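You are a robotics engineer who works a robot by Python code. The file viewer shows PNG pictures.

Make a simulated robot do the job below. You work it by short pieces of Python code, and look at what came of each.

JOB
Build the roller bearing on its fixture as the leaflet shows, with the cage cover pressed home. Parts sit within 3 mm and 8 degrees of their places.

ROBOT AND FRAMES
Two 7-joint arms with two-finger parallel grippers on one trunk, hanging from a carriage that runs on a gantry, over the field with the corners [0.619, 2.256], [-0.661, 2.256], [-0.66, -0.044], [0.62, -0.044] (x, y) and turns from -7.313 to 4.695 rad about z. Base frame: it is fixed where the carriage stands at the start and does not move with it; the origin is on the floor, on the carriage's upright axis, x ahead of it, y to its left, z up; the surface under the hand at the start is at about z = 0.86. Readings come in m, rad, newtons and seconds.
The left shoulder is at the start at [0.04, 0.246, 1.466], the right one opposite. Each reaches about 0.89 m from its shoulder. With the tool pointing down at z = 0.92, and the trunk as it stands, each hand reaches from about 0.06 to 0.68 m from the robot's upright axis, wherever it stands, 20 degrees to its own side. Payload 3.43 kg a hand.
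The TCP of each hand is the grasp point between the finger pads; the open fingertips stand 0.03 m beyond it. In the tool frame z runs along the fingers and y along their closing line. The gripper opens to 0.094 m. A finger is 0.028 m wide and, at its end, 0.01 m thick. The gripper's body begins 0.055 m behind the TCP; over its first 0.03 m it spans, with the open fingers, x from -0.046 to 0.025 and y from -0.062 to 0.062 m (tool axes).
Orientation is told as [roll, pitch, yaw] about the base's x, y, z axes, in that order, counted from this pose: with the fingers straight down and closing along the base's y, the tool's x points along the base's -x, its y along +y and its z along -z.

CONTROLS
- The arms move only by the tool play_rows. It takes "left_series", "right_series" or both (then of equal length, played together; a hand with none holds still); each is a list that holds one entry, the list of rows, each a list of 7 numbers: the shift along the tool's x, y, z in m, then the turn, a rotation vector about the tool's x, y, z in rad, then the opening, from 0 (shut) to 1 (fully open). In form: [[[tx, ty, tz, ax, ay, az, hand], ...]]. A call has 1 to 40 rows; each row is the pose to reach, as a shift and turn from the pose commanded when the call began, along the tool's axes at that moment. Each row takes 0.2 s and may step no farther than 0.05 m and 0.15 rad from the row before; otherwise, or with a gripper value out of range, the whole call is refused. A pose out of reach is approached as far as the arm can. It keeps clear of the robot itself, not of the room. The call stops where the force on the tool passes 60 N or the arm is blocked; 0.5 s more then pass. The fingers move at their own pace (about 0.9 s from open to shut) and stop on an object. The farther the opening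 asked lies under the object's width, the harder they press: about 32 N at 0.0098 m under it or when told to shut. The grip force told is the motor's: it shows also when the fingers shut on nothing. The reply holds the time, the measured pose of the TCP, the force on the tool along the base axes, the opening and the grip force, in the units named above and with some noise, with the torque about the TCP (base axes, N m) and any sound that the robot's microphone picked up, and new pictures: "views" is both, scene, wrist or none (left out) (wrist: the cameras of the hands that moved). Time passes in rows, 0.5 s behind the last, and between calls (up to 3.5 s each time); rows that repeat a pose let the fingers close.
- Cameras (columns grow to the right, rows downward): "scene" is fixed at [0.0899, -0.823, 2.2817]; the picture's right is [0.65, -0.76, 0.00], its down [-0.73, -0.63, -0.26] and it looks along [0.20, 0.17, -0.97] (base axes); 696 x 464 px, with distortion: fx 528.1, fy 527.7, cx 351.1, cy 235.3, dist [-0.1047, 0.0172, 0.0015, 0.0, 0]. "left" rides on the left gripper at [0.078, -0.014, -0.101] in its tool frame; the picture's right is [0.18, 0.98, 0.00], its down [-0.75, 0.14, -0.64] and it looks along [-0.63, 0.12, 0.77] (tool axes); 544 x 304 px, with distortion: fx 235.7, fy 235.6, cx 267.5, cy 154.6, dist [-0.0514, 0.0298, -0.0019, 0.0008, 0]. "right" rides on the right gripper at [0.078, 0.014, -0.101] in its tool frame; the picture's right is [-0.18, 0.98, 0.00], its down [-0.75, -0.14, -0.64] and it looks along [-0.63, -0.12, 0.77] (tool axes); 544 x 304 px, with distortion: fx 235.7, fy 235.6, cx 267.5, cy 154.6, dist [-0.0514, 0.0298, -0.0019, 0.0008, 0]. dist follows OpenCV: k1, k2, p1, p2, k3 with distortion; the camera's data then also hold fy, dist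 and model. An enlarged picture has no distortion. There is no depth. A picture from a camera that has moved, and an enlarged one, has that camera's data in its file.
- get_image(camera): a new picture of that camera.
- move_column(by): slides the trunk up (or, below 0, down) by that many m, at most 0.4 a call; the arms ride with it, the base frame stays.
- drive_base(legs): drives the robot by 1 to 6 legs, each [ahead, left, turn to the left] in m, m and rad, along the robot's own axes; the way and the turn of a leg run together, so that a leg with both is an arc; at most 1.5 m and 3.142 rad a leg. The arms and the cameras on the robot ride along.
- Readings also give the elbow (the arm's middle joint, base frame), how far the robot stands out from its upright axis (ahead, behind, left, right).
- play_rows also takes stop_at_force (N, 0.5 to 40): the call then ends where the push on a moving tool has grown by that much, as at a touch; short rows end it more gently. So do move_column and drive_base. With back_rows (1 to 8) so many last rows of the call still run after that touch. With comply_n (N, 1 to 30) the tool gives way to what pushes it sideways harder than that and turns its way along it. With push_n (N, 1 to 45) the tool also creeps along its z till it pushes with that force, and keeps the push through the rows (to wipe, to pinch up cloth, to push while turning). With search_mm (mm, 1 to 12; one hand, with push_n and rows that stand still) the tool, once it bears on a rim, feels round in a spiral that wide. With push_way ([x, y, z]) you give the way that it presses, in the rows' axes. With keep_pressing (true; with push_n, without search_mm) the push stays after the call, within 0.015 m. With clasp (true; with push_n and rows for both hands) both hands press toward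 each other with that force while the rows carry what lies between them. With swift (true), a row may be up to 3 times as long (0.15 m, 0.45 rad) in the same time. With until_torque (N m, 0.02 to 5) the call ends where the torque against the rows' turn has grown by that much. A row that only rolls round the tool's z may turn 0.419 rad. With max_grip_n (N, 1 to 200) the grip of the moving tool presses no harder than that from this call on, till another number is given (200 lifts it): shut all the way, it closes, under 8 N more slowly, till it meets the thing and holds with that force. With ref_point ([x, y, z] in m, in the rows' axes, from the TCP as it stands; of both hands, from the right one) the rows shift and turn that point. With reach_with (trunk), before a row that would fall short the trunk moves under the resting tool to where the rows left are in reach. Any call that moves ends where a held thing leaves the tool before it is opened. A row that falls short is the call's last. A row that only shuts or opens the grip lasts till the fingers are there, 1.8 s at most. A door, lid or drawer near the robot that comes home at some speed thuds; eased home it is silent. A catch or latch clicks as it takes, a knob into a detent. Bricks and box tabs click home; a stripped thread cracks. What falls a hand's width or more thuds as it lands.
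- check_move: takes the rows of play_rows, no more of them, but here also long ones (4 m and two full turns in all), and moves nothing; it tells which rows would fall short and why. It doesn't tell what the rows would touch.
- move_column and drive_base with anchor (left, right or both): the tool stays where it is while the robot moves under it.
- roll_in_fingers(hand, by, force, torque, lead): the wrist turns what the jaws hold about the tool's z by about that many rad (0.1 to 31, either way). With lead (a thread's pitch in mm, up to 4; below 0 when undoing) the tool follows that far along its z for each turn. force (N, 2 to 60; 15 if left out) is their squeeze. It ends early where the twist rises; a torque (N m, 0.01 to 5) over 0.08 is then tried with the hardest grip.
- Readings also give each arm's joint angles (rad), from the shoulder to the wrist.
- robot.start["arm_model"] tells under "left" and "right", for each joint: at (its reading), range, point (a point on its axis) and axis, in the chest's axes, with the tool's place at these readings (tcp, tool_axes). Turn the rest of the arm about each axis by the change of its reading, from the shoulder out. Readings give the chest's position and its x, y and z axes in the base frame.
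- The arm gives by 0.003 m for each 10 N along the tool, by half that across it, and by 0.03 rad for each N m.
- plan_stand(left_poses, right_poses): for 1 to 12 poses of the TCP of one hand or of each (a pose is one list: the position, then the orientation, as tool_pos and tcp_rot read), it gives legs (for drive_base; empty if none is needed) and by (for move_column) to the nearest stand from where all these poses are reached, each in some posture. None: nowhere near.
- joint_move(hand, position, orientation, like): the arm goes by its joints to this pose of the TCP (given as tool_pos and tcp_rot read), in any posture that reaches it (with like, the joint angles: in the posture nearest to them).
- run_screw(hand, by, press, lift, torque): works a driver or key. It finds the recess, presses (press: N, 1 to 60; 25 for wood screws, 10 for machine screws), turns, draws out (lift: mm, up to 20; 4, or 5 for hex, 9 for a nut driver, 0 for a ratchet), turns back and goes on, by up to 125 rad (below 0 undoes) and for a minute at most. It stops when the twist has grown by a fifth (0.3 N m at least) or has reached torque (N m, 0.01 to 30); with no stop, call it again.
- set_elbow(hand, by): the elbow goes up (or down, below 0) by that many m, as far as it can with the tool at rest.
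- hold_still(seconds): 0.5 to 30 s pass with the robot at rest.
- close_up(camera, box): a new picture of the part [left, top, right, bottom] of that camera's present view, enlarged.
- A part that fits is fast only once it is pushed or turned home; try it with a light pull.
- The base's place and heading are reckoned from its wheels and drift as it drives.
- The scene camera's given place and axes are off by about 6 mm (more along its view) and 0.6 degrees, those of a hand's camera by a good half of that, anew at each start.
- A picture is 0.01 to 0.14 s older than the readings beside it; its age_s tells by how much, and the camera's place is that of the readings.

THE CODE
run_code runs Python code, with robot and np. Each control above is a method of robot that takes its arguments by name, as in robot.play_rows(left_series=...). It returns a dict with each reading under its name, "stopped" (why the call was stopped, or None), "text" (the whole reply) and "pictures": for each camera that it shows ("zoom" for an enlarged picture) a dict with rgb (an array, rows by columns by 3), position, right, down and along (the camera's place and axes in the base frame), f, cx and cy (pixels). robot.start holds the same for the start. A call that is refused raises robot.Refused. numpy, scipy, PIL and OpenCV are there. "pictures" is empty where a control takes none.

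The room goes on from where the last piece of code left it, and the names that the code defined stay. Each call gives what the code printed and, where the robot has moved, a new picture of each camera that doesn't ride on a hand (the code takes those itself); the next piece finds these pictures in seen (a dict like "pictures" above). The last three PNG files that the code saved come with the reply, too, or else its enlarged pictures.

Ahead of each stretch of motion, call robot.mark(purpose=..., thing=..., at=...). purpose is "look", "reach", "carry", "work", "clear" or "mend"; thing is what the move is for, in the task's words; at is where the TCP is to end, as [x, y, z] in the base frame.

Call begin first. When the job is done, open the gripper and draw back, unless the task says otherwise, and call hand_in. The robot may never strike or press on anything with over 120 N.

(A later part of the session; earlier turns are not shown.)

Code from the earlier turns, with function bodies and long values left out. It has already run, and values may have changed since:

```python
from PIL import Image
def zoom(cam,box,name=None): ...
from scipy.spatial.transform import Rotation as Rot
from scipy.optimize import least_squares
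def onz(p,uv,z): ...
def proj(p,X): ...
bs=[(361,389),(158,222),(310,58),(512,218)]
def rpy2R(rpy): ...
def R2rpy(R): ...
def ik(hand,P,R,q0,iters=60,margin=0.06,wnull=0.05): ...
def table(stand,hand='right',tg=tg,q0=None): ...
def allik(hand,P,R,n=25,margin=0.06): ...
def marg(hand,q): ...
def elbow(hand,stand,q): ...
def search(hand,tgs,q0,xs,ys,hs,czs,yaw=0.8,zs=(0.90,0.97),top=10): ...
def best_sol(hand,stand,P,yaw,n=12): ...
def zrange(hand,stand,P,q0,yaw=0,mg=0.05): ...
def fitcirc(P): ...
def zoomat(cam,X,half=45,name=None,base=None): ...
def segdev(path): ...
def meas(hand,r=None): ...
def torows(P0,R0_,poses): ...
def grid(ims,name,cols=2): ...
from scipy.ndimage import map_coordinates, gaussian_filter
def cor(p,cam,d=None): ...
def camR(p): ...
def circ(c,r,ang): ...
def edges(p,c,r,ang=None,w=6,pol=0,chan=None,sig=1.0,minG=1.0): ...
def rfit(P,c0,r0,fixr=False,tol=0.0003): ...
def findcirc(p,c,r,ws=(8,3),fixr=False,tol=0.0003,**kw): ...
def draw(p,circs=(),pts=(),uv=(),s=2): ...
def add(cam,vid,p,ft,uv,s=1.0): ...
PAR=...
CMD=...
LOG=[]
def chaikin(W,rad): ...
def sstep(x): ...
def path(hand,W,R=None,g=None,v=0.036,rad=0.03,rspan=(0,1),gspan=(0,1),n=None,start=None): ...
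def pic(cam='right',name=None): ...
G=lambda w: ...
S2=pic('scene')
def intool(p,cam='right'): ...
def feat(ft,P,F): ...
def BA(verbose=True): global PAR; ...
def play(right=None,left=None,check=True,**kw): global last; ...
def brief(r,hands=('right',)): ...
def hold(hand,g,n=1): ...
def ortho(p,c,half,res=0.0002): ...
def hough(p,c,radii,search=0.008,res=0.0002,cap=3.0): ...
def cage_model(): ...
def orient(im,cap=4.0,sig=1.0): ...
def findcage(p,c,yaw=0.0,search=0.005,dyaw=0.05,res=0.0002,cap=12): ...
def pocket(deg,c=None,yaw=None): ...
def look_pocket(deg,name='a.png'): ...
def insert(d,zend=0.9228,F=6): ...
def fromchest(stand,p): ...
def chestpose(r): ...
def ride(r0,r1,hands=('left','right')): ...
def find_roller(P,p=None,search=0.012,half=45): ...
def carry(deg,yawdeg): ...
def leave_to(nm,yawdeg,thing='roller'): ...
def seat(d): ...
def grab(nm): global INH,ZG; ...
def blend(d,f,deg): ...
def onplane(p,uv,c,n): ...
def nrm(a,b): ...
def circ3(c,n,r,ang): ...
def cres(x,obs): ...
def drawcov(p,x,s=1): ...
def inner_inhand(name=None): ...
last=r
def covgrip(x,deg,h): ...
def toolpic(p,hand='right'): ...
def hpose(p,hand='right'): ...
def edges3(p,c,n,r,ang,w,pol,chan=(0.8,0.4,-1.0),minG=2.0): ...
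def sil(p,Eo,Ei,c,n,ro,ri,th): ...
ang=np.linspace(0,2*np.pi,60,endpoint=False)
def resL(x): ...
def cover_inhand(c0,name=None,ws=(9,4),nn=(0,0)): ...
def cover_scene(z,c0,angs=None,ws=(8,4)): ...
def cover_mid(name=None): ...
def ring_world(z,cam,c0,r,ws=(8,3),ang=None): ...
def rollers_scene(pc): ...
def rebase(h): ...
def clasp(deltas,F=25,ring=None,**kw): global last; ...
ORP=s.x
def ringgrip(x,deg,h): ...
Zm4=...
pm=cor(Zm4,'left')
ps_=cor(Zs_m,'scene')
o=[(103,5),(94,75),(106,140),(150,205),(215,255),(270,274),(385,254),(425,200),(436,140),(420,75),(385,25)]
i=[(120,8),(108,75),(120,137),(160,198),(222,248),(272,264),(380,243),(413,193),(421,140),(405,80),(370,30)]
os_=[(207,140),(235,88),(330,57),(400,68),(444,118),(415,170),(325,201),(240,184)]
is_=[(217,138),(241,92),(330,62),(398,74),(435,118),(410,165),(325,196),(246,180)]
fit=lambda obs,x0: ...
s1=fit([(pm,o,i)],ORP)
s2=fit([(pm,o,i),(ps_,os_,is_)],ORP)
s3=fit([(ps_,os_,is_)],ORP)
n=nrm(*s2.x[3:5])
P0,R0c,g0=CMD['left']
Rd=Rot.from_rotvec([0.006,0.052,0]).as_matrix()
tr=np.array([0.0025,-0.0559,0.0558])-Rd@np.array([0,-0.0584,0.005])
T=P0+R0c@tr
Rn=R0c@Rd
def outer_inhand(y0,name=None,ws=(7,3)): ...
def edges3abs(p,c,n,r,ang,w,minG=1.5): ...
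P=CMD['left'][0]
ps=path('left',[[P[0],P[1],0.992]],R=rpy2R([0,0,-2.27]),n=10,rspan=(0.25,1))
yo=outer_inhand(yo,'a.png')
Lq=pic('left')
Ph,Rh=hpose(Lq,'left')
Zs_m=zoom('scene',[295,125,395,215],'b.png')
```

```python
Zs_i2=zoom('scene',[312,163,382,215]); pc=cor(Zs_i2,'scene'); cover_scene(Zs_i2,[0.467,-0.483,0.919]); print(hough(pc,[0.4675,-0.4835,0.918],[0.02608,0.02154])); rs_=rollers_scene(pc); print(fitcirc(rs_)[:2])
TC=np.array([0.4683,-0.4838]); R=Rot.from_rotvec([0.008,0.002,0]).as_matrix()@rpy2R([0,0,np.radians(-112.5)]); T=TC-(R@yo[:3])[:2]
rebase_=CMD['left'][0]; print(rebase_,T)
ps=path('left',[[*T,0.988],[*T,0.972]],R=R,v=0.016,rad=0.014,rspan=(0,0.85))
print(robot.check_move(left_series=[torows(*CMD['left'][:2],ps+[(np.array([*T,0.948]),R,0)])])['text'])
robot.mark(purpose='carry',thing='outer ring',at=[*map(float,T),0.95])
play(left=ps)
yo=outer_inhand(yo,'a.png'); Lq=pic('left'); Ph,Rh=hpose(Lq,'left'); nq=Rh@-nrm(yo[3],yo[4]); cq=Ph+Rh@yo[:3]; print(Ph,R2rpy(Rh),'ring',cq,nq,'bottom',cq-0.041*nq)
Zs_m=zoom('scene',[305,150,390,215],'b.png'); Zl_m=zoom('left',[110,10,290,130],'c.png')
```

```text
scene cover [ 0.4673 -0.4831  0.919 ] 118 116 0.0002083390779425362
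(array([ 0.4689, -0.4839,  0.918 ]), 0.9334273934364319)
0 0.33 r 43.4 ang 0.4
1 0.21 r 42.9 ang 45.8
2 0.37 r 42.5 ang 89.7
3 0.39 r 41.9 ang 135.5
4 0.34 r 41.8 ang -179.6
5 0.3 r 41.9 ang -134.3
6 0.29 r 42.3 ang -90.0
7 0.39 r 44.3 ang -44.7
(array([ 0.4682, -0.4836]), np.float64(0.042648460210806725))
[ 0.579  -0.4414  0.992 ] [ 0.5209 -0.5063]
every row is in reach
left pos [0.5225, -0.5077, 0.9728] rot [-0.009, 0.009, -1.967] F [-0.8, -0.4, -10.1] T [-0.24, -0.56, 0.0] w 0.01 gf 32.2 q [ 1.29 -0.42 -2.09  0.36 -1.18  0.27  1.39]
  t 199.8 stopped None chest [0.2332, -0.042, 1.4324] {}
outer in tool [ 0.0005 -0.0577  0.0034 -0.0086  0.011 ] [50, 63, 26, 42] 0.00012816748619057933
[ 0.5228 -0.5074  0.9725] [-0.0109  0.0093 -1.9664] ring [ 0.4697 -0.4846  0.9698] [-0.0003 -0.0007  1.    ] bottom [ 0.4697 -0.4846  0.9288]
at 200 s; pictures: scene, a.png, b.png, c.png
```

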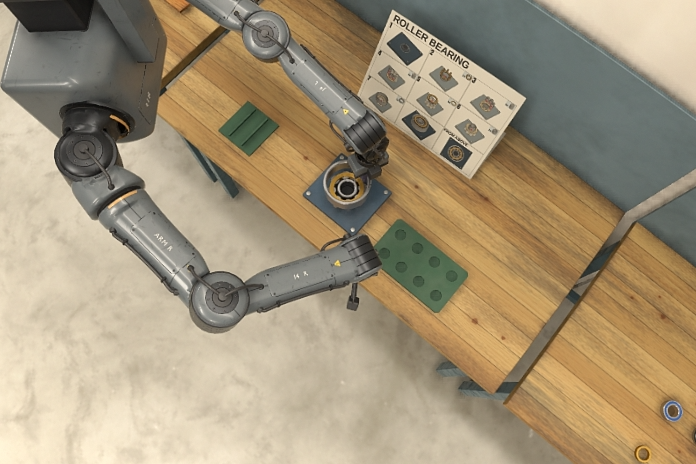

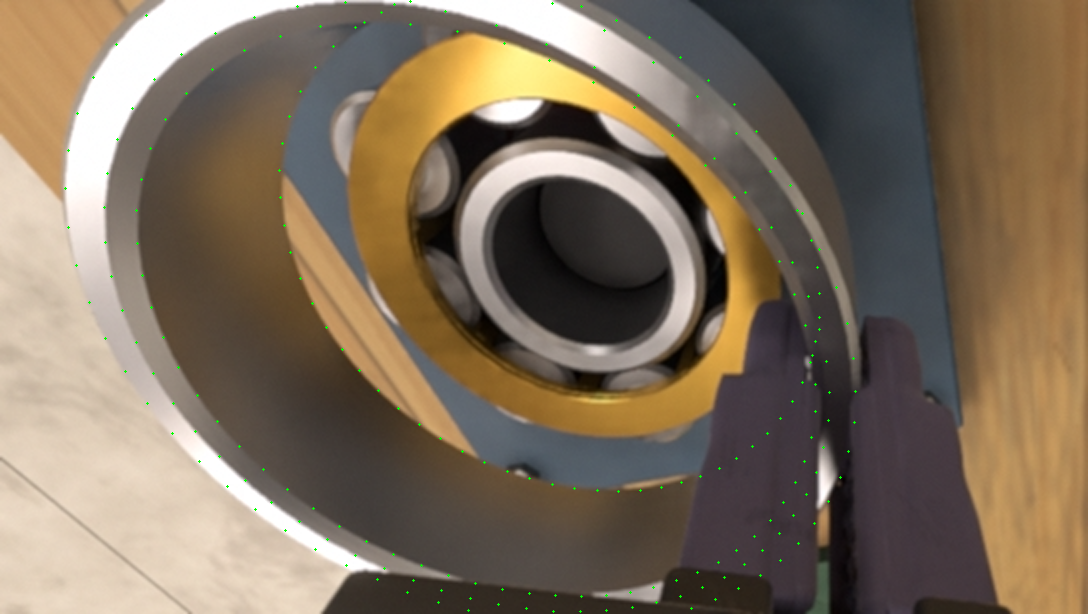

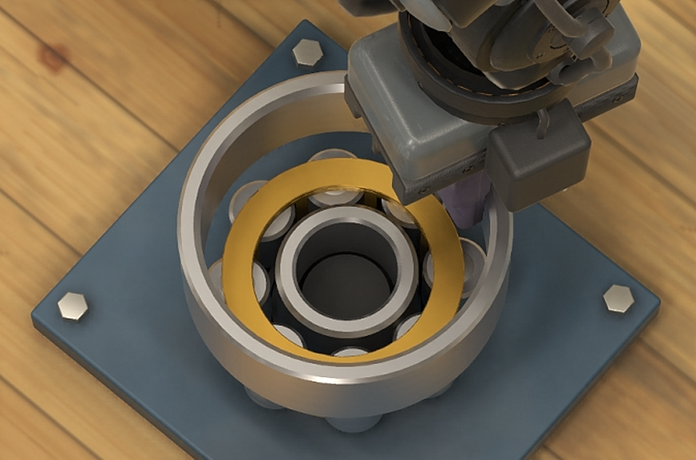

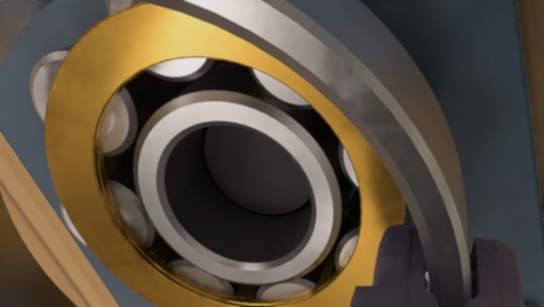

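```python
def outer_off():
    global yo
    yo=outer_inhand(yo); Lq=pic('left'); Ph,Rh=hpose(Lq,'left'); nq=Rh@-nrm(yo[3],yo[4]); cq=Ph+Rh@yo[:3]; b=cq-0.041*nq
    zl=zoomat('left',[0.469,-0.484,0.918],75,base=Lq); pc=cor(zl,'left')
    best=max((hough(pc,[0.469,-0.484,zz],[0.02608,0.02154],search=0.005)[::-1] for zz in np.arange(0.915,0.9211,0.0005)),key=lambda a:a[0])
    dH=best[1][:2]+[-0.0006,0.0002]-b[:2]
    zs=zoom('scene',[305,150,390,215],'b.png'); c,s=hough(cor(zs,'scene'),cq,[0.062,0.0574],search=0.005); dS=np.array([0.4683,-0.4837])-(c-0.041*nq)[:2]
    print('hand',Ph,'ring n',nq,'bottom',b,'inner',best,'scene',c,round(s,2),'dH',dH*1000,'dS',dS*1000); return dH,dS
dH,dS=outer_off(); d=(dH+dS)/2
P,R,g=CMD['left']; C=P+R@yo[:3]; ps=[]
for u in sstep(np.arange(1,9)/8):
    Rz=Rot.from_euler('z',np.radians(42)*u).as_matrix(); ps.append((C+Rz@(P-C)+np.r_[d,-0.006]*u,Rz@R,g))
play(left=ps)
dH,dS=outer_off(); pic('left','a.png');
```

```text
outer in tool [ 0.0005 -0.0577  0.0034 -0.0092  0.0116] [50, 63, 26, 42] 0.0001442896999825291
hand [ 0.5228 -0.5074  0.9725] ring n [-0.0007  0.0001  1.    ] bottom [ 0.4697 -0.4846  0.9288] inner (0.9675423502922058, array([ 0.4698, -0.4846,  0.9185])) scene [ 0.4679 -0.4844  0.9698] 0.68 dH [-0.5248  0.1955] dS [0.3752 0.6955]
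left pos [0.5221, -0.4652, 0.9666] rot [-0.01, 0.013, -1.236] F [-0.3, -0.4, -11.2] T [0.25, -0.58, 0.04] w 0.01 gf 32.2 q [ 1.25 -0.13 -1.75  0.82 -1.26 -0.12  2.18]
  t 202.6 stopped None chest [0.2331, -0.0421, 1.4331] {}
outer in tool [ 0.0007 -0.0571  0.0028 -0.0029  0.0106] [47, 58, 26, 41] 0.00013579133054555242
hand [ 0.521  -0.4667  0.9669] ring n [ 0.0026 -0.0109  0.9999] bottom [ 0.4668 -0.4844  0.9237] inner (0.9754261374473572, array([ 0.4678, -0.4852,  0.918 ])) scene [ 0.4663 -0.485   0.9647] 0.78 dH [ 0.4252 -0.6384] dS [2.1252 0.8616]
at 203 s; pictures: scene, b.png, a.png
```

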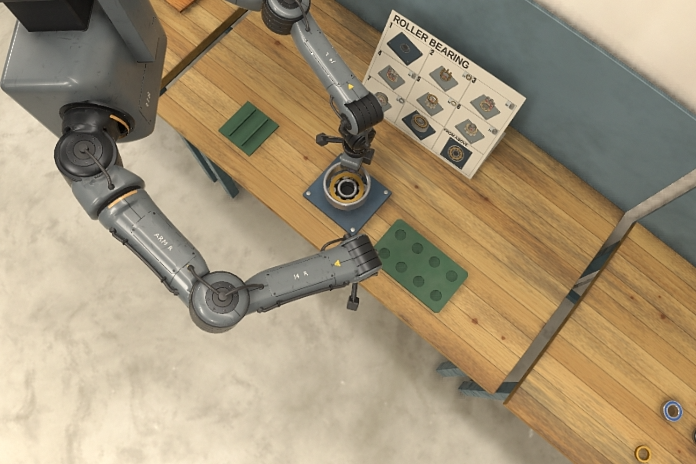

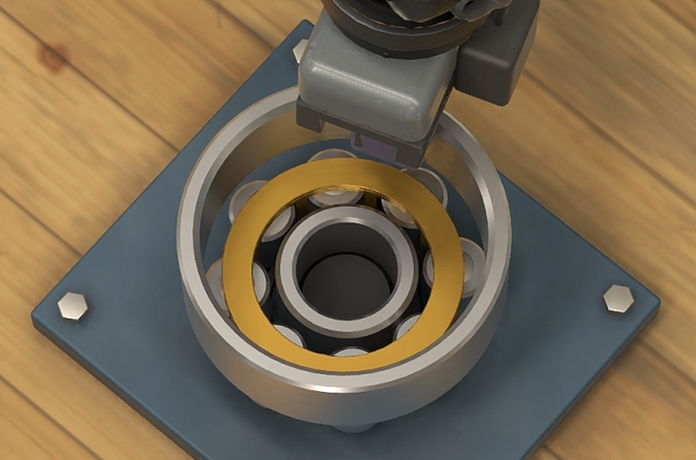

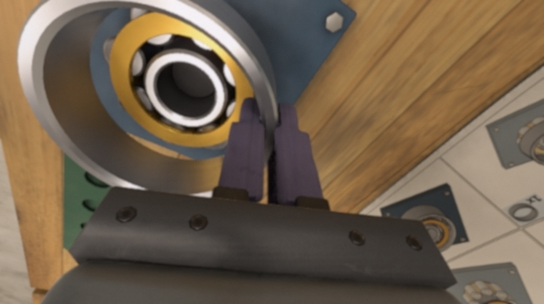

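```python
d=(dH+dS)/2; P,R,g=CMD['left']
ps=[(np.array([*(P[:2]+d),P[2]-dz]),R,g) for dz in (0.002,0.005,0.008,0.010,0.0115,0.013,0.0145,0.016,0.0172)]
play(left=ps,stop_at_force=6)
dH,dS=outer_off(); zoom('left',[40,0,330,190],'a.png');
```

```text
left pos [0.5271, -0.4633, 0.9535] rot [-0.013, 0.009, -1.229] F [-1.3, -1.0, -10.1] T [0.2, -0.42, 0.03] w 0.01 gf 31.9 q [ 1.23 -0.13 -1.76  0.79 -1.24 -0.13  2.16]
  t 204.7 stopped stopped in row 8 (left hand): the force on the tool changed by as much as was asked; the commanded pose now lies on the row's line, as far along as the tool got chest [0.2331, -0.0421, 1.4331] {}
outer in tool [ 0.0008 -0.0565  0.0022  0.0037  0.0047] [46, 55, 26, 38] 0.00015756900491865206
hand [ 0.5245 -0.4652  0.9549] ring n [ 0.014  -0.0126  0.9998] bottom [ 0.4704 -0.4828  0.9125] inner (0.9786275625228882, array([ 0.4684, -0.4852,  0.9185])) scene [ 0.4691 -0.4837  0.9535] 0.73 dH [-2.5742 -2.2011] dS [-0.2742 -0.5011]
at 205 s; pictures: scene, b.png, a.png
```

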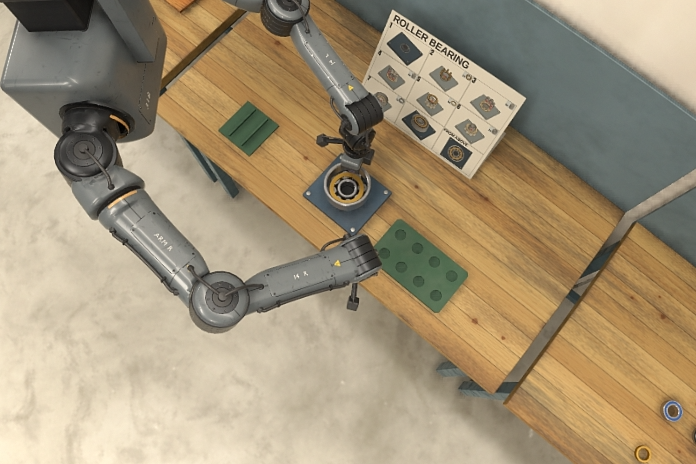

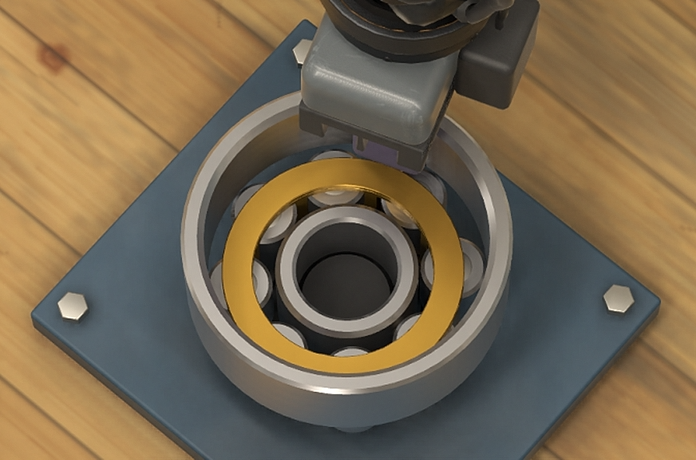

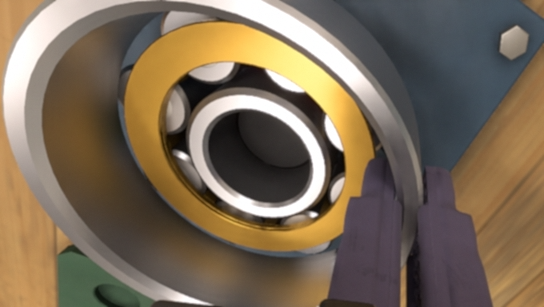

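```python
P,R,g=CMD['left']; d=np.array([-0.0015,-0.0011]); print(P)
ps=[(np.array([*(P[:2]+d*k),P[2]-dz]),R,g) for k,dz in ((0.6,0),(1,0.0),(1,0.001),(1,0.002),(1,0.003),(1,0.004),(1,0.0048))]
play(left=ps,stop_at_force=7)
dH,dS=outer_off(); zoom('left',[40,0,330,190],'a.png');
```

```text
[ 0.5236 -0.4644  0.9535]
left pos [0.5245, -0.4666, 0.9507] rot [-0.009, 0.011, -1.229] F [-0.4, 0.2, -10.3] T [0.22, -0.56, -0.01] w 0.01 gf 32.4 q [ 1.23 -0.15 -1.76  0.77 -1.23 -0.13  2.15]
  t 206.5 stopped None chest [0.2332, -0.042, 1.4331] {}
outer in tool [ 0.0003 -0.0587  0.0052 -0.0265 -0.005 ] [51, 60, 26, 39] 0.00019732925106499127
hand [ 0.5227 -0.465   0.9498] ring n [0.0096 0.0183 0.9998] bottom [ 0.4669 -0.4851  0.9042] inner (0.9765748977661133, array([ 0.4684, -0.4838,  0.918 ])) scene [ 0.4682 -0.484   0.9452] 0.81 dH [0.9428 1.5034] dS [0.4428 1.0034]
at 206 s; pictures: scene, b.png, a.png
```

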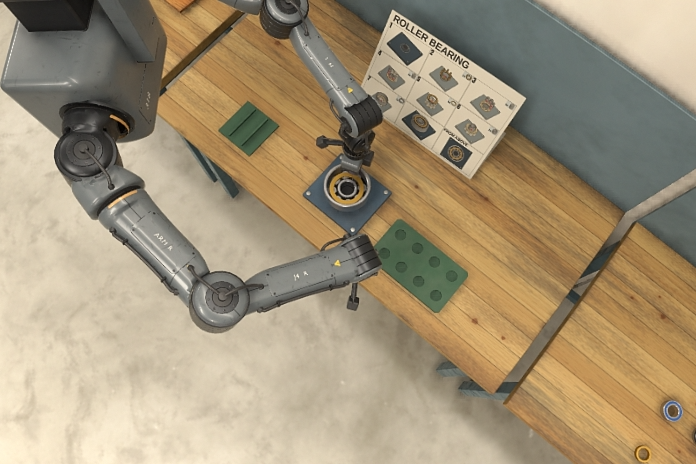

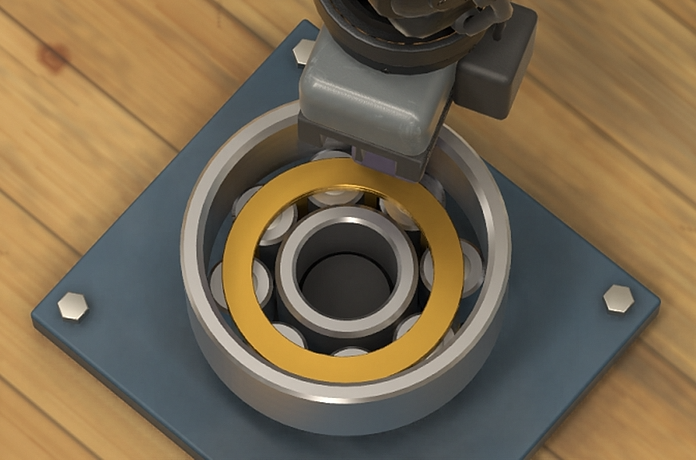

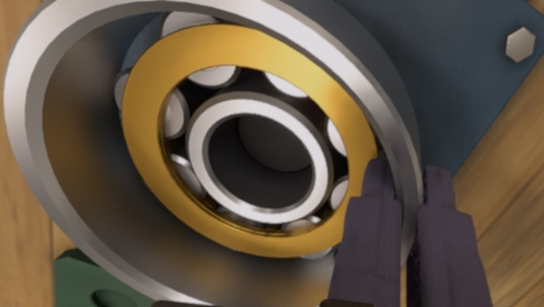

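```python
P,R,g=CMD['left']
robot.mark(purpose='clear',thing='outer ring',at=[*map(float,P)])
play(left=hold('left',G(0.034),2))
zs=zoom('scene',[305,155,390,220],'b.png'); pc=cor(zs,'scene')
print(hough(pc,[0.468,-0.484,0.918],[0.062,0.0574],search=0.006),hough(pc,[0.468,-0.484,0.918],[0.02608,0.02154])); cover_scene(zs,[0.467,-0.483,0.919])
Lq=pic('left'); Ph,Rh=hpose(Lq,'left'); yo2=outer_inhand([*(Rh.T@(np.array([0.468,-0.484,0.918])-Ph)),0,0],'a.png'); print(Ph+Rh@yo2[:3],Rh@-nrm(yo2[3],yo2[4]))
```

```text
left pos [0.5244, -0.467, 0.9508] rot [-0.009, 0.011, -1.229] F [0.2, -0.6, -1.1] T [0.04, 0.0, -0.04] w 0.0339 gf 0.0 q [ 1.22 -0.15 -1.76  0.77 -1.23 -0.13  2.15]
  t 208.0 stopped None chest [0.2335, -0.0423, 1.4332] {}
(array([ 0.4676, -0.4844,  0.918 ]), 0.8036484122276306) (array([ 0.4678, -0.4834,  0.918 ]), 0.9319340586662292)
scene cover [ 0.4674 -0.483   0.919 ] 106 105 0.00018928854139046297
outer in tool [ 0.0003 -0.0581  0.0325 -0.0113  0.0077] [64, 70, 39, 18] 0.00018037067781305482
[ 0.4674 -0.4844  0.9179] [ 0.0025 -0.0001  1.    ]
at 208 s; pictures: scene, b.png, a.png
```

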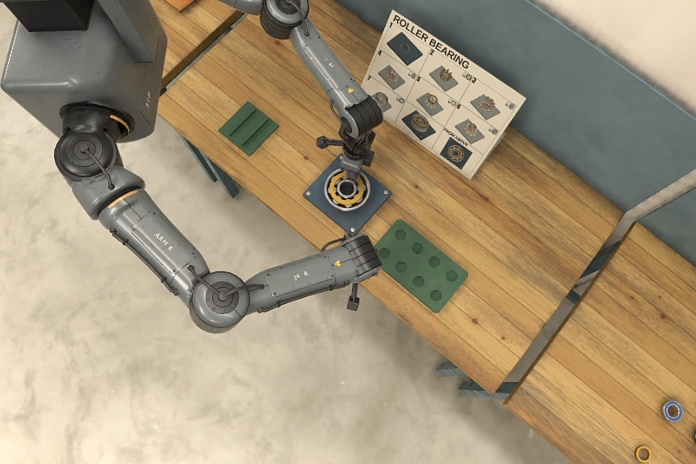

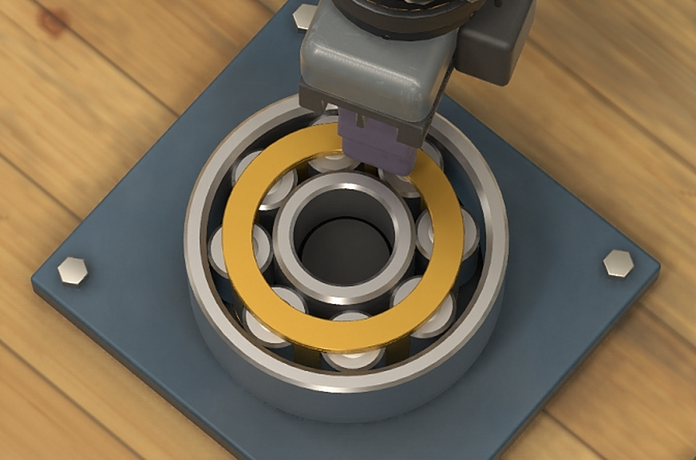

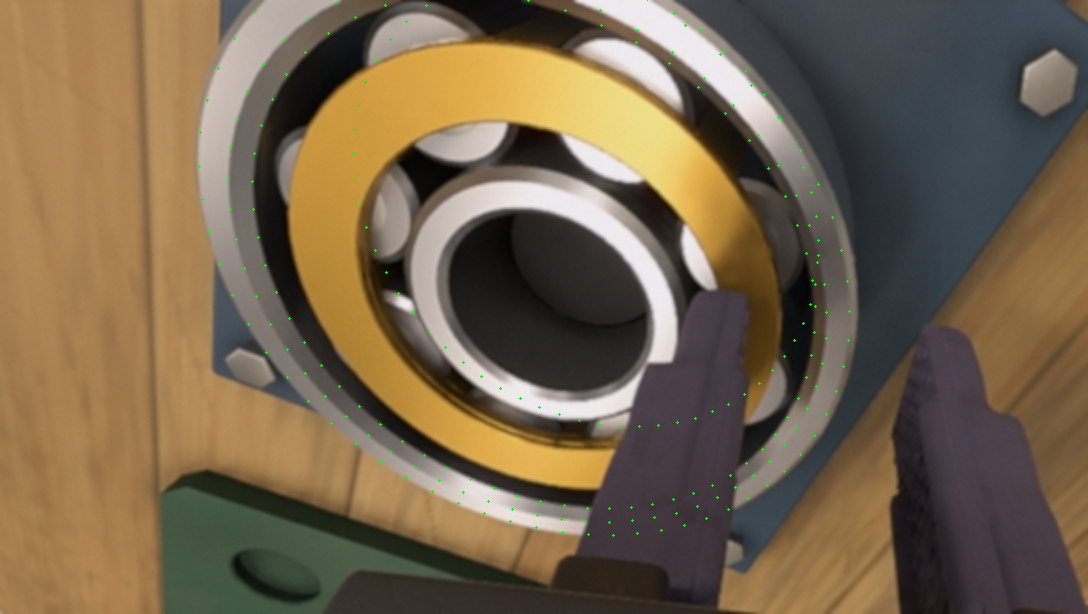

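```python
print([(r['clock'],r['heard']) for r in LOG if 'heard' in r])
rebase('left'); P,R,g=CMD['left']; C=np.array([0.4675,-0.4833]); Rn=rpy2R([0,0,np.radians(-67.5)])
robot.mark(purpose='work',thing='cage cover',at=[*map(float,C),0.948])
play(left=path('left',[[P[0],P[1],0.96],[*C,0.96],[*C,0.955]],R=Rn,g=G(0.074),rad=[0.006,0.004],v=0.014,gspan=(0.1,0.7)))
ym,Ph=cover_mid()
P,R,g=CMD['left']; d=np.clip(ym[:2]-Ph[:2],-0.004,0.004)*0.8
r=play(left=[(np.array([*(P[:2]+d),P[2]-dz]),R,g) for dz in np.arange(0.002,0.0161,0.002)],stop_at_force=20)
ym2,Ph=cover_mid('a.png'); print(Ph)
```

```text
[(152.1, 'snap'), (159.1, 'pop'), (163.2, 'snap')]
left rebase [ 0.0015 -0.0007  0.0016] [0.0031 0.006  0.0016]
left pos [0.4673, -0.4821, 0.9548] rot [-0.002, -0.003, -1.178] F [-0.3, 0.5, -0.8] T [0.02, 0.0, 0.01] w 0.0751 gf 0.0 q [ 1.2  -0.28 -1.74  0.68 -1.25 -0.17  2.24]
  t 210.1 stopped None chest [0.2334, -0.0424, 1.4332] {}
cover [ 0.4671 -0.4834  0.9198  0.0102 -0.0064] in tool [-0.      0.0006  0.035 ] 59 90 0.00020681795352703314
left pos [0.4676, -0.4828, 0.9491] rot [-0.001, -0.003, -1.178] F [0.4, 0.8, 1.1] T [0.03, -0.03, -0.03] w 0.0751 gf 0.0 q [ 1.19 -0.3  -1.75  0.64 -1.24 -0.17  2.22]
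  t 212.2 stopped stopped in row 8 (left hand): the force on the tool changed by as much as was asked; the commanded pose now lies on the row's line, as far along as the tool got chest [0.2335, -0.0425, 1.433] {}
cover [ 0.4675 -0.4816  0.9221  0.0104  0.0825] in tool [0.0004 0.0007 0.0251] 40 46 0.00011771028461200761
[ 0.4669 -0.4823  0.9472]
at 212 s; pictures: scene, a.png
```

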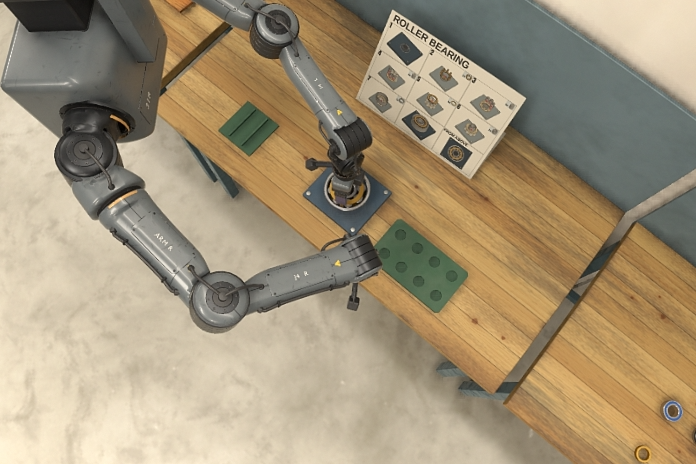

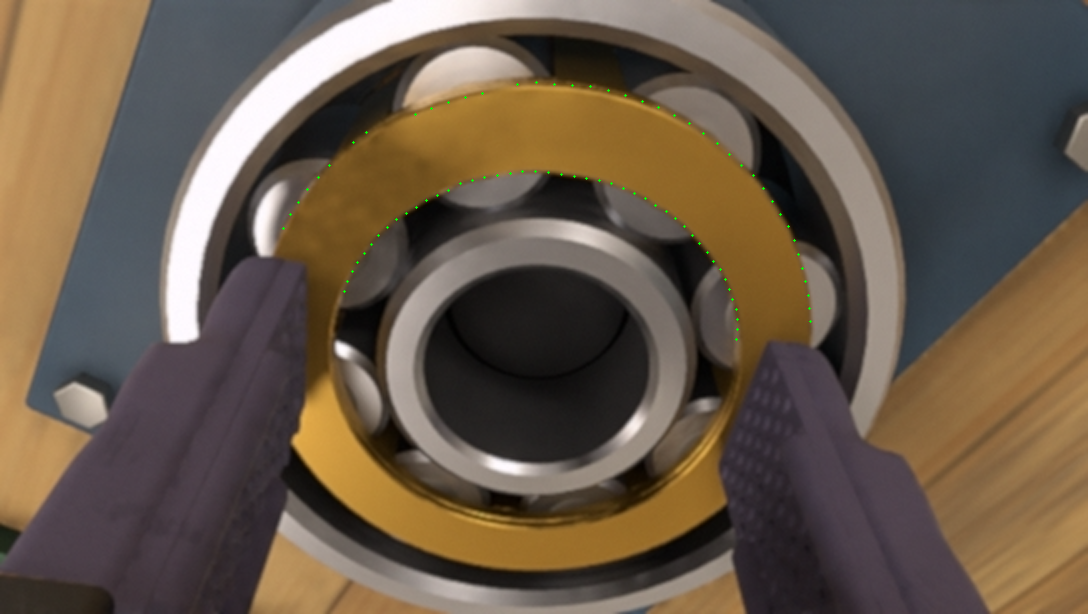

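```python
P,R,g=CMD['left']
robot.mark(purpose='clear',thing='roller bearing',at=[0.52,-0.27,1.04])
play(left=path('left',[[P[0],P[1],1.0],[0.52,-0.27,1.04]],g=1.0,rad=0.035,gspan=(0.1,0.6)))
zs=zoom('scene',[308,160,387,220],'a.png'); pc=cor(zs,'scene')
zb=zoom('scene',[295,145,405,245]); pb=cor(zb,'scene'); fx=onz(pb,bs,PAR['bz']).mean(0); print('fixture',fx)
o_=hough(pc,[0.468,-0.484,0.918],[0.062,0.0574],search=0.006); i_=hough(pc,[0.468,-0.484,0.918],[0.02608,0.02154]); c_=cover_scene(zs,[0.467,-0.483,0.919])
print('offsets mm: outer',(o_[0]-fx)[:2]*1000,'inner',(i_[0]-fx)[:2]*1000,'cover',(c_-fx)[:2]*1000); rollers_scene(pc)
Sf=pic('scene'); d=np.abs(Sf['rgb'].astype(int)-S2['rgb']).sum(2); Image.fromarray(np.clip(d*2,0,255).astype(np.uint8)).save('b.png')
```

```text
left pos [0.5206, -0.269, 1.041] rot [-0.002, -0.004, -1.177] F [0.8, 0.2, 0.2] T [-0.01, 0.0, 0.02] w 0.0924 gf 0.1 q [ 1.47  0.4  -1.88  1.99 -1.28 -0.23  2.85]
  t 214.8 stopped None chest [0.2334, -0.0425, 1.4332] {}
fixture [ 0.4679 -0.484   0.8816]
scene cover [ 0.4674 -0.4831  0.919 ] 120 119 0.00019859471545015384
offsets mm: outer [-0.1018 -0.5683] inner [-0.1018  0.6317] cover [-0.5126  0.8821]
0 0.32 r 41.4 ang 0.1
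1 0.27 r 41.1 ang 45.3
2 0.3 r 40.7 ang 90.3
3 0.44 r 40.4 ang 134.9
4 0.37 r 40.4 ang 179.9
5 0.33 r 41.5 ang -134.5
6 0.35 r 41.1 ang -90.0
7 0.4 r 40.8 ang -44.5
at 215 s; pictures: scene, a.png, b.png
```

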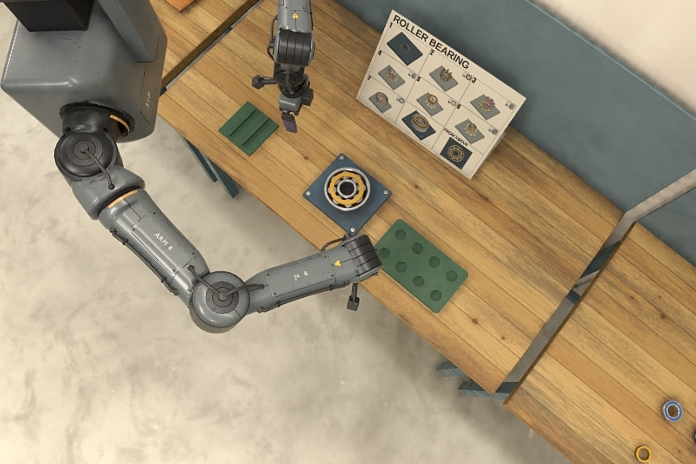

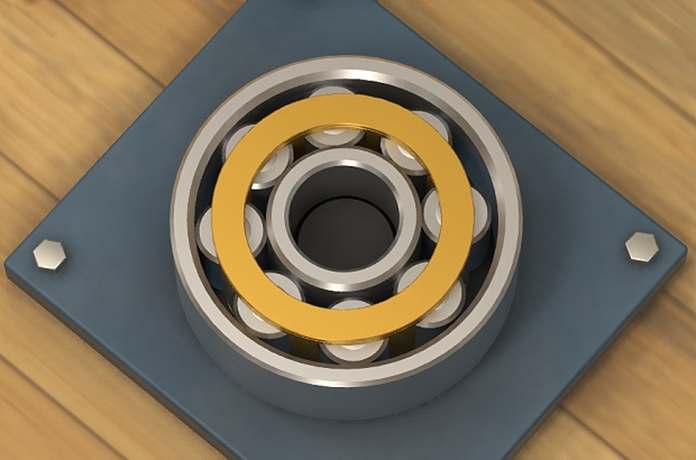

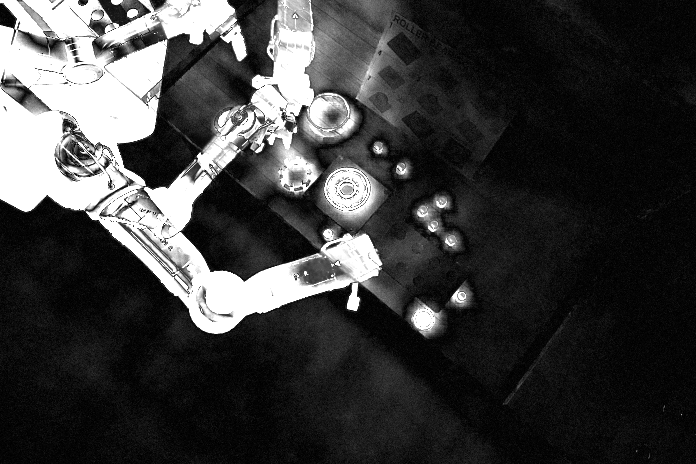

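```python
robot.mark(purpose='clear',thing='roller bearing',at=[*map(float,CMD['right'][0])])
r=play(right=hold('right',1.0,1)); print(r['left_grip_width'],r['right_grip_width'],r.get('heard'))
```

```text
right pos [0.2991, -0.66, 0.9996] rot [-0.003, -0.123, 0.786] F [0.0, 0.7, -0.5] T [0.02, 0.02, 0.02] w 0.0944 gf 0.0 q [ 1.3   0.85 -1.68  1.35 -1.18  0.01  0.39]
  t 216.2 stopped None chest [0.2334, -0.0424, 1.4332] {}
0.0924 0.0944 None
at 216 s; pictures: scene
```

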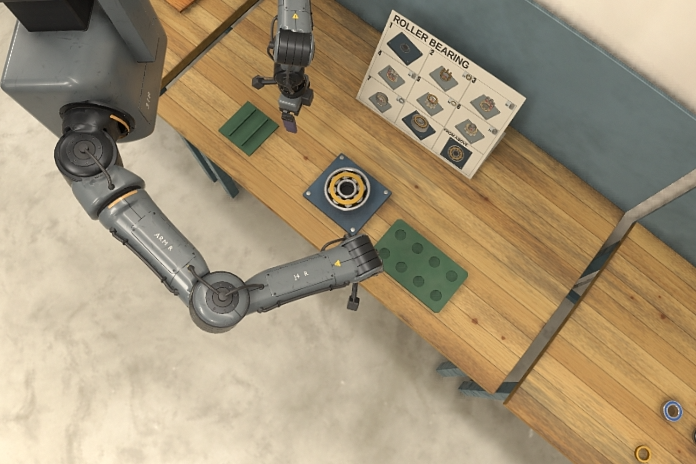

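Request:
hand_in()

```text
Handed in.
```

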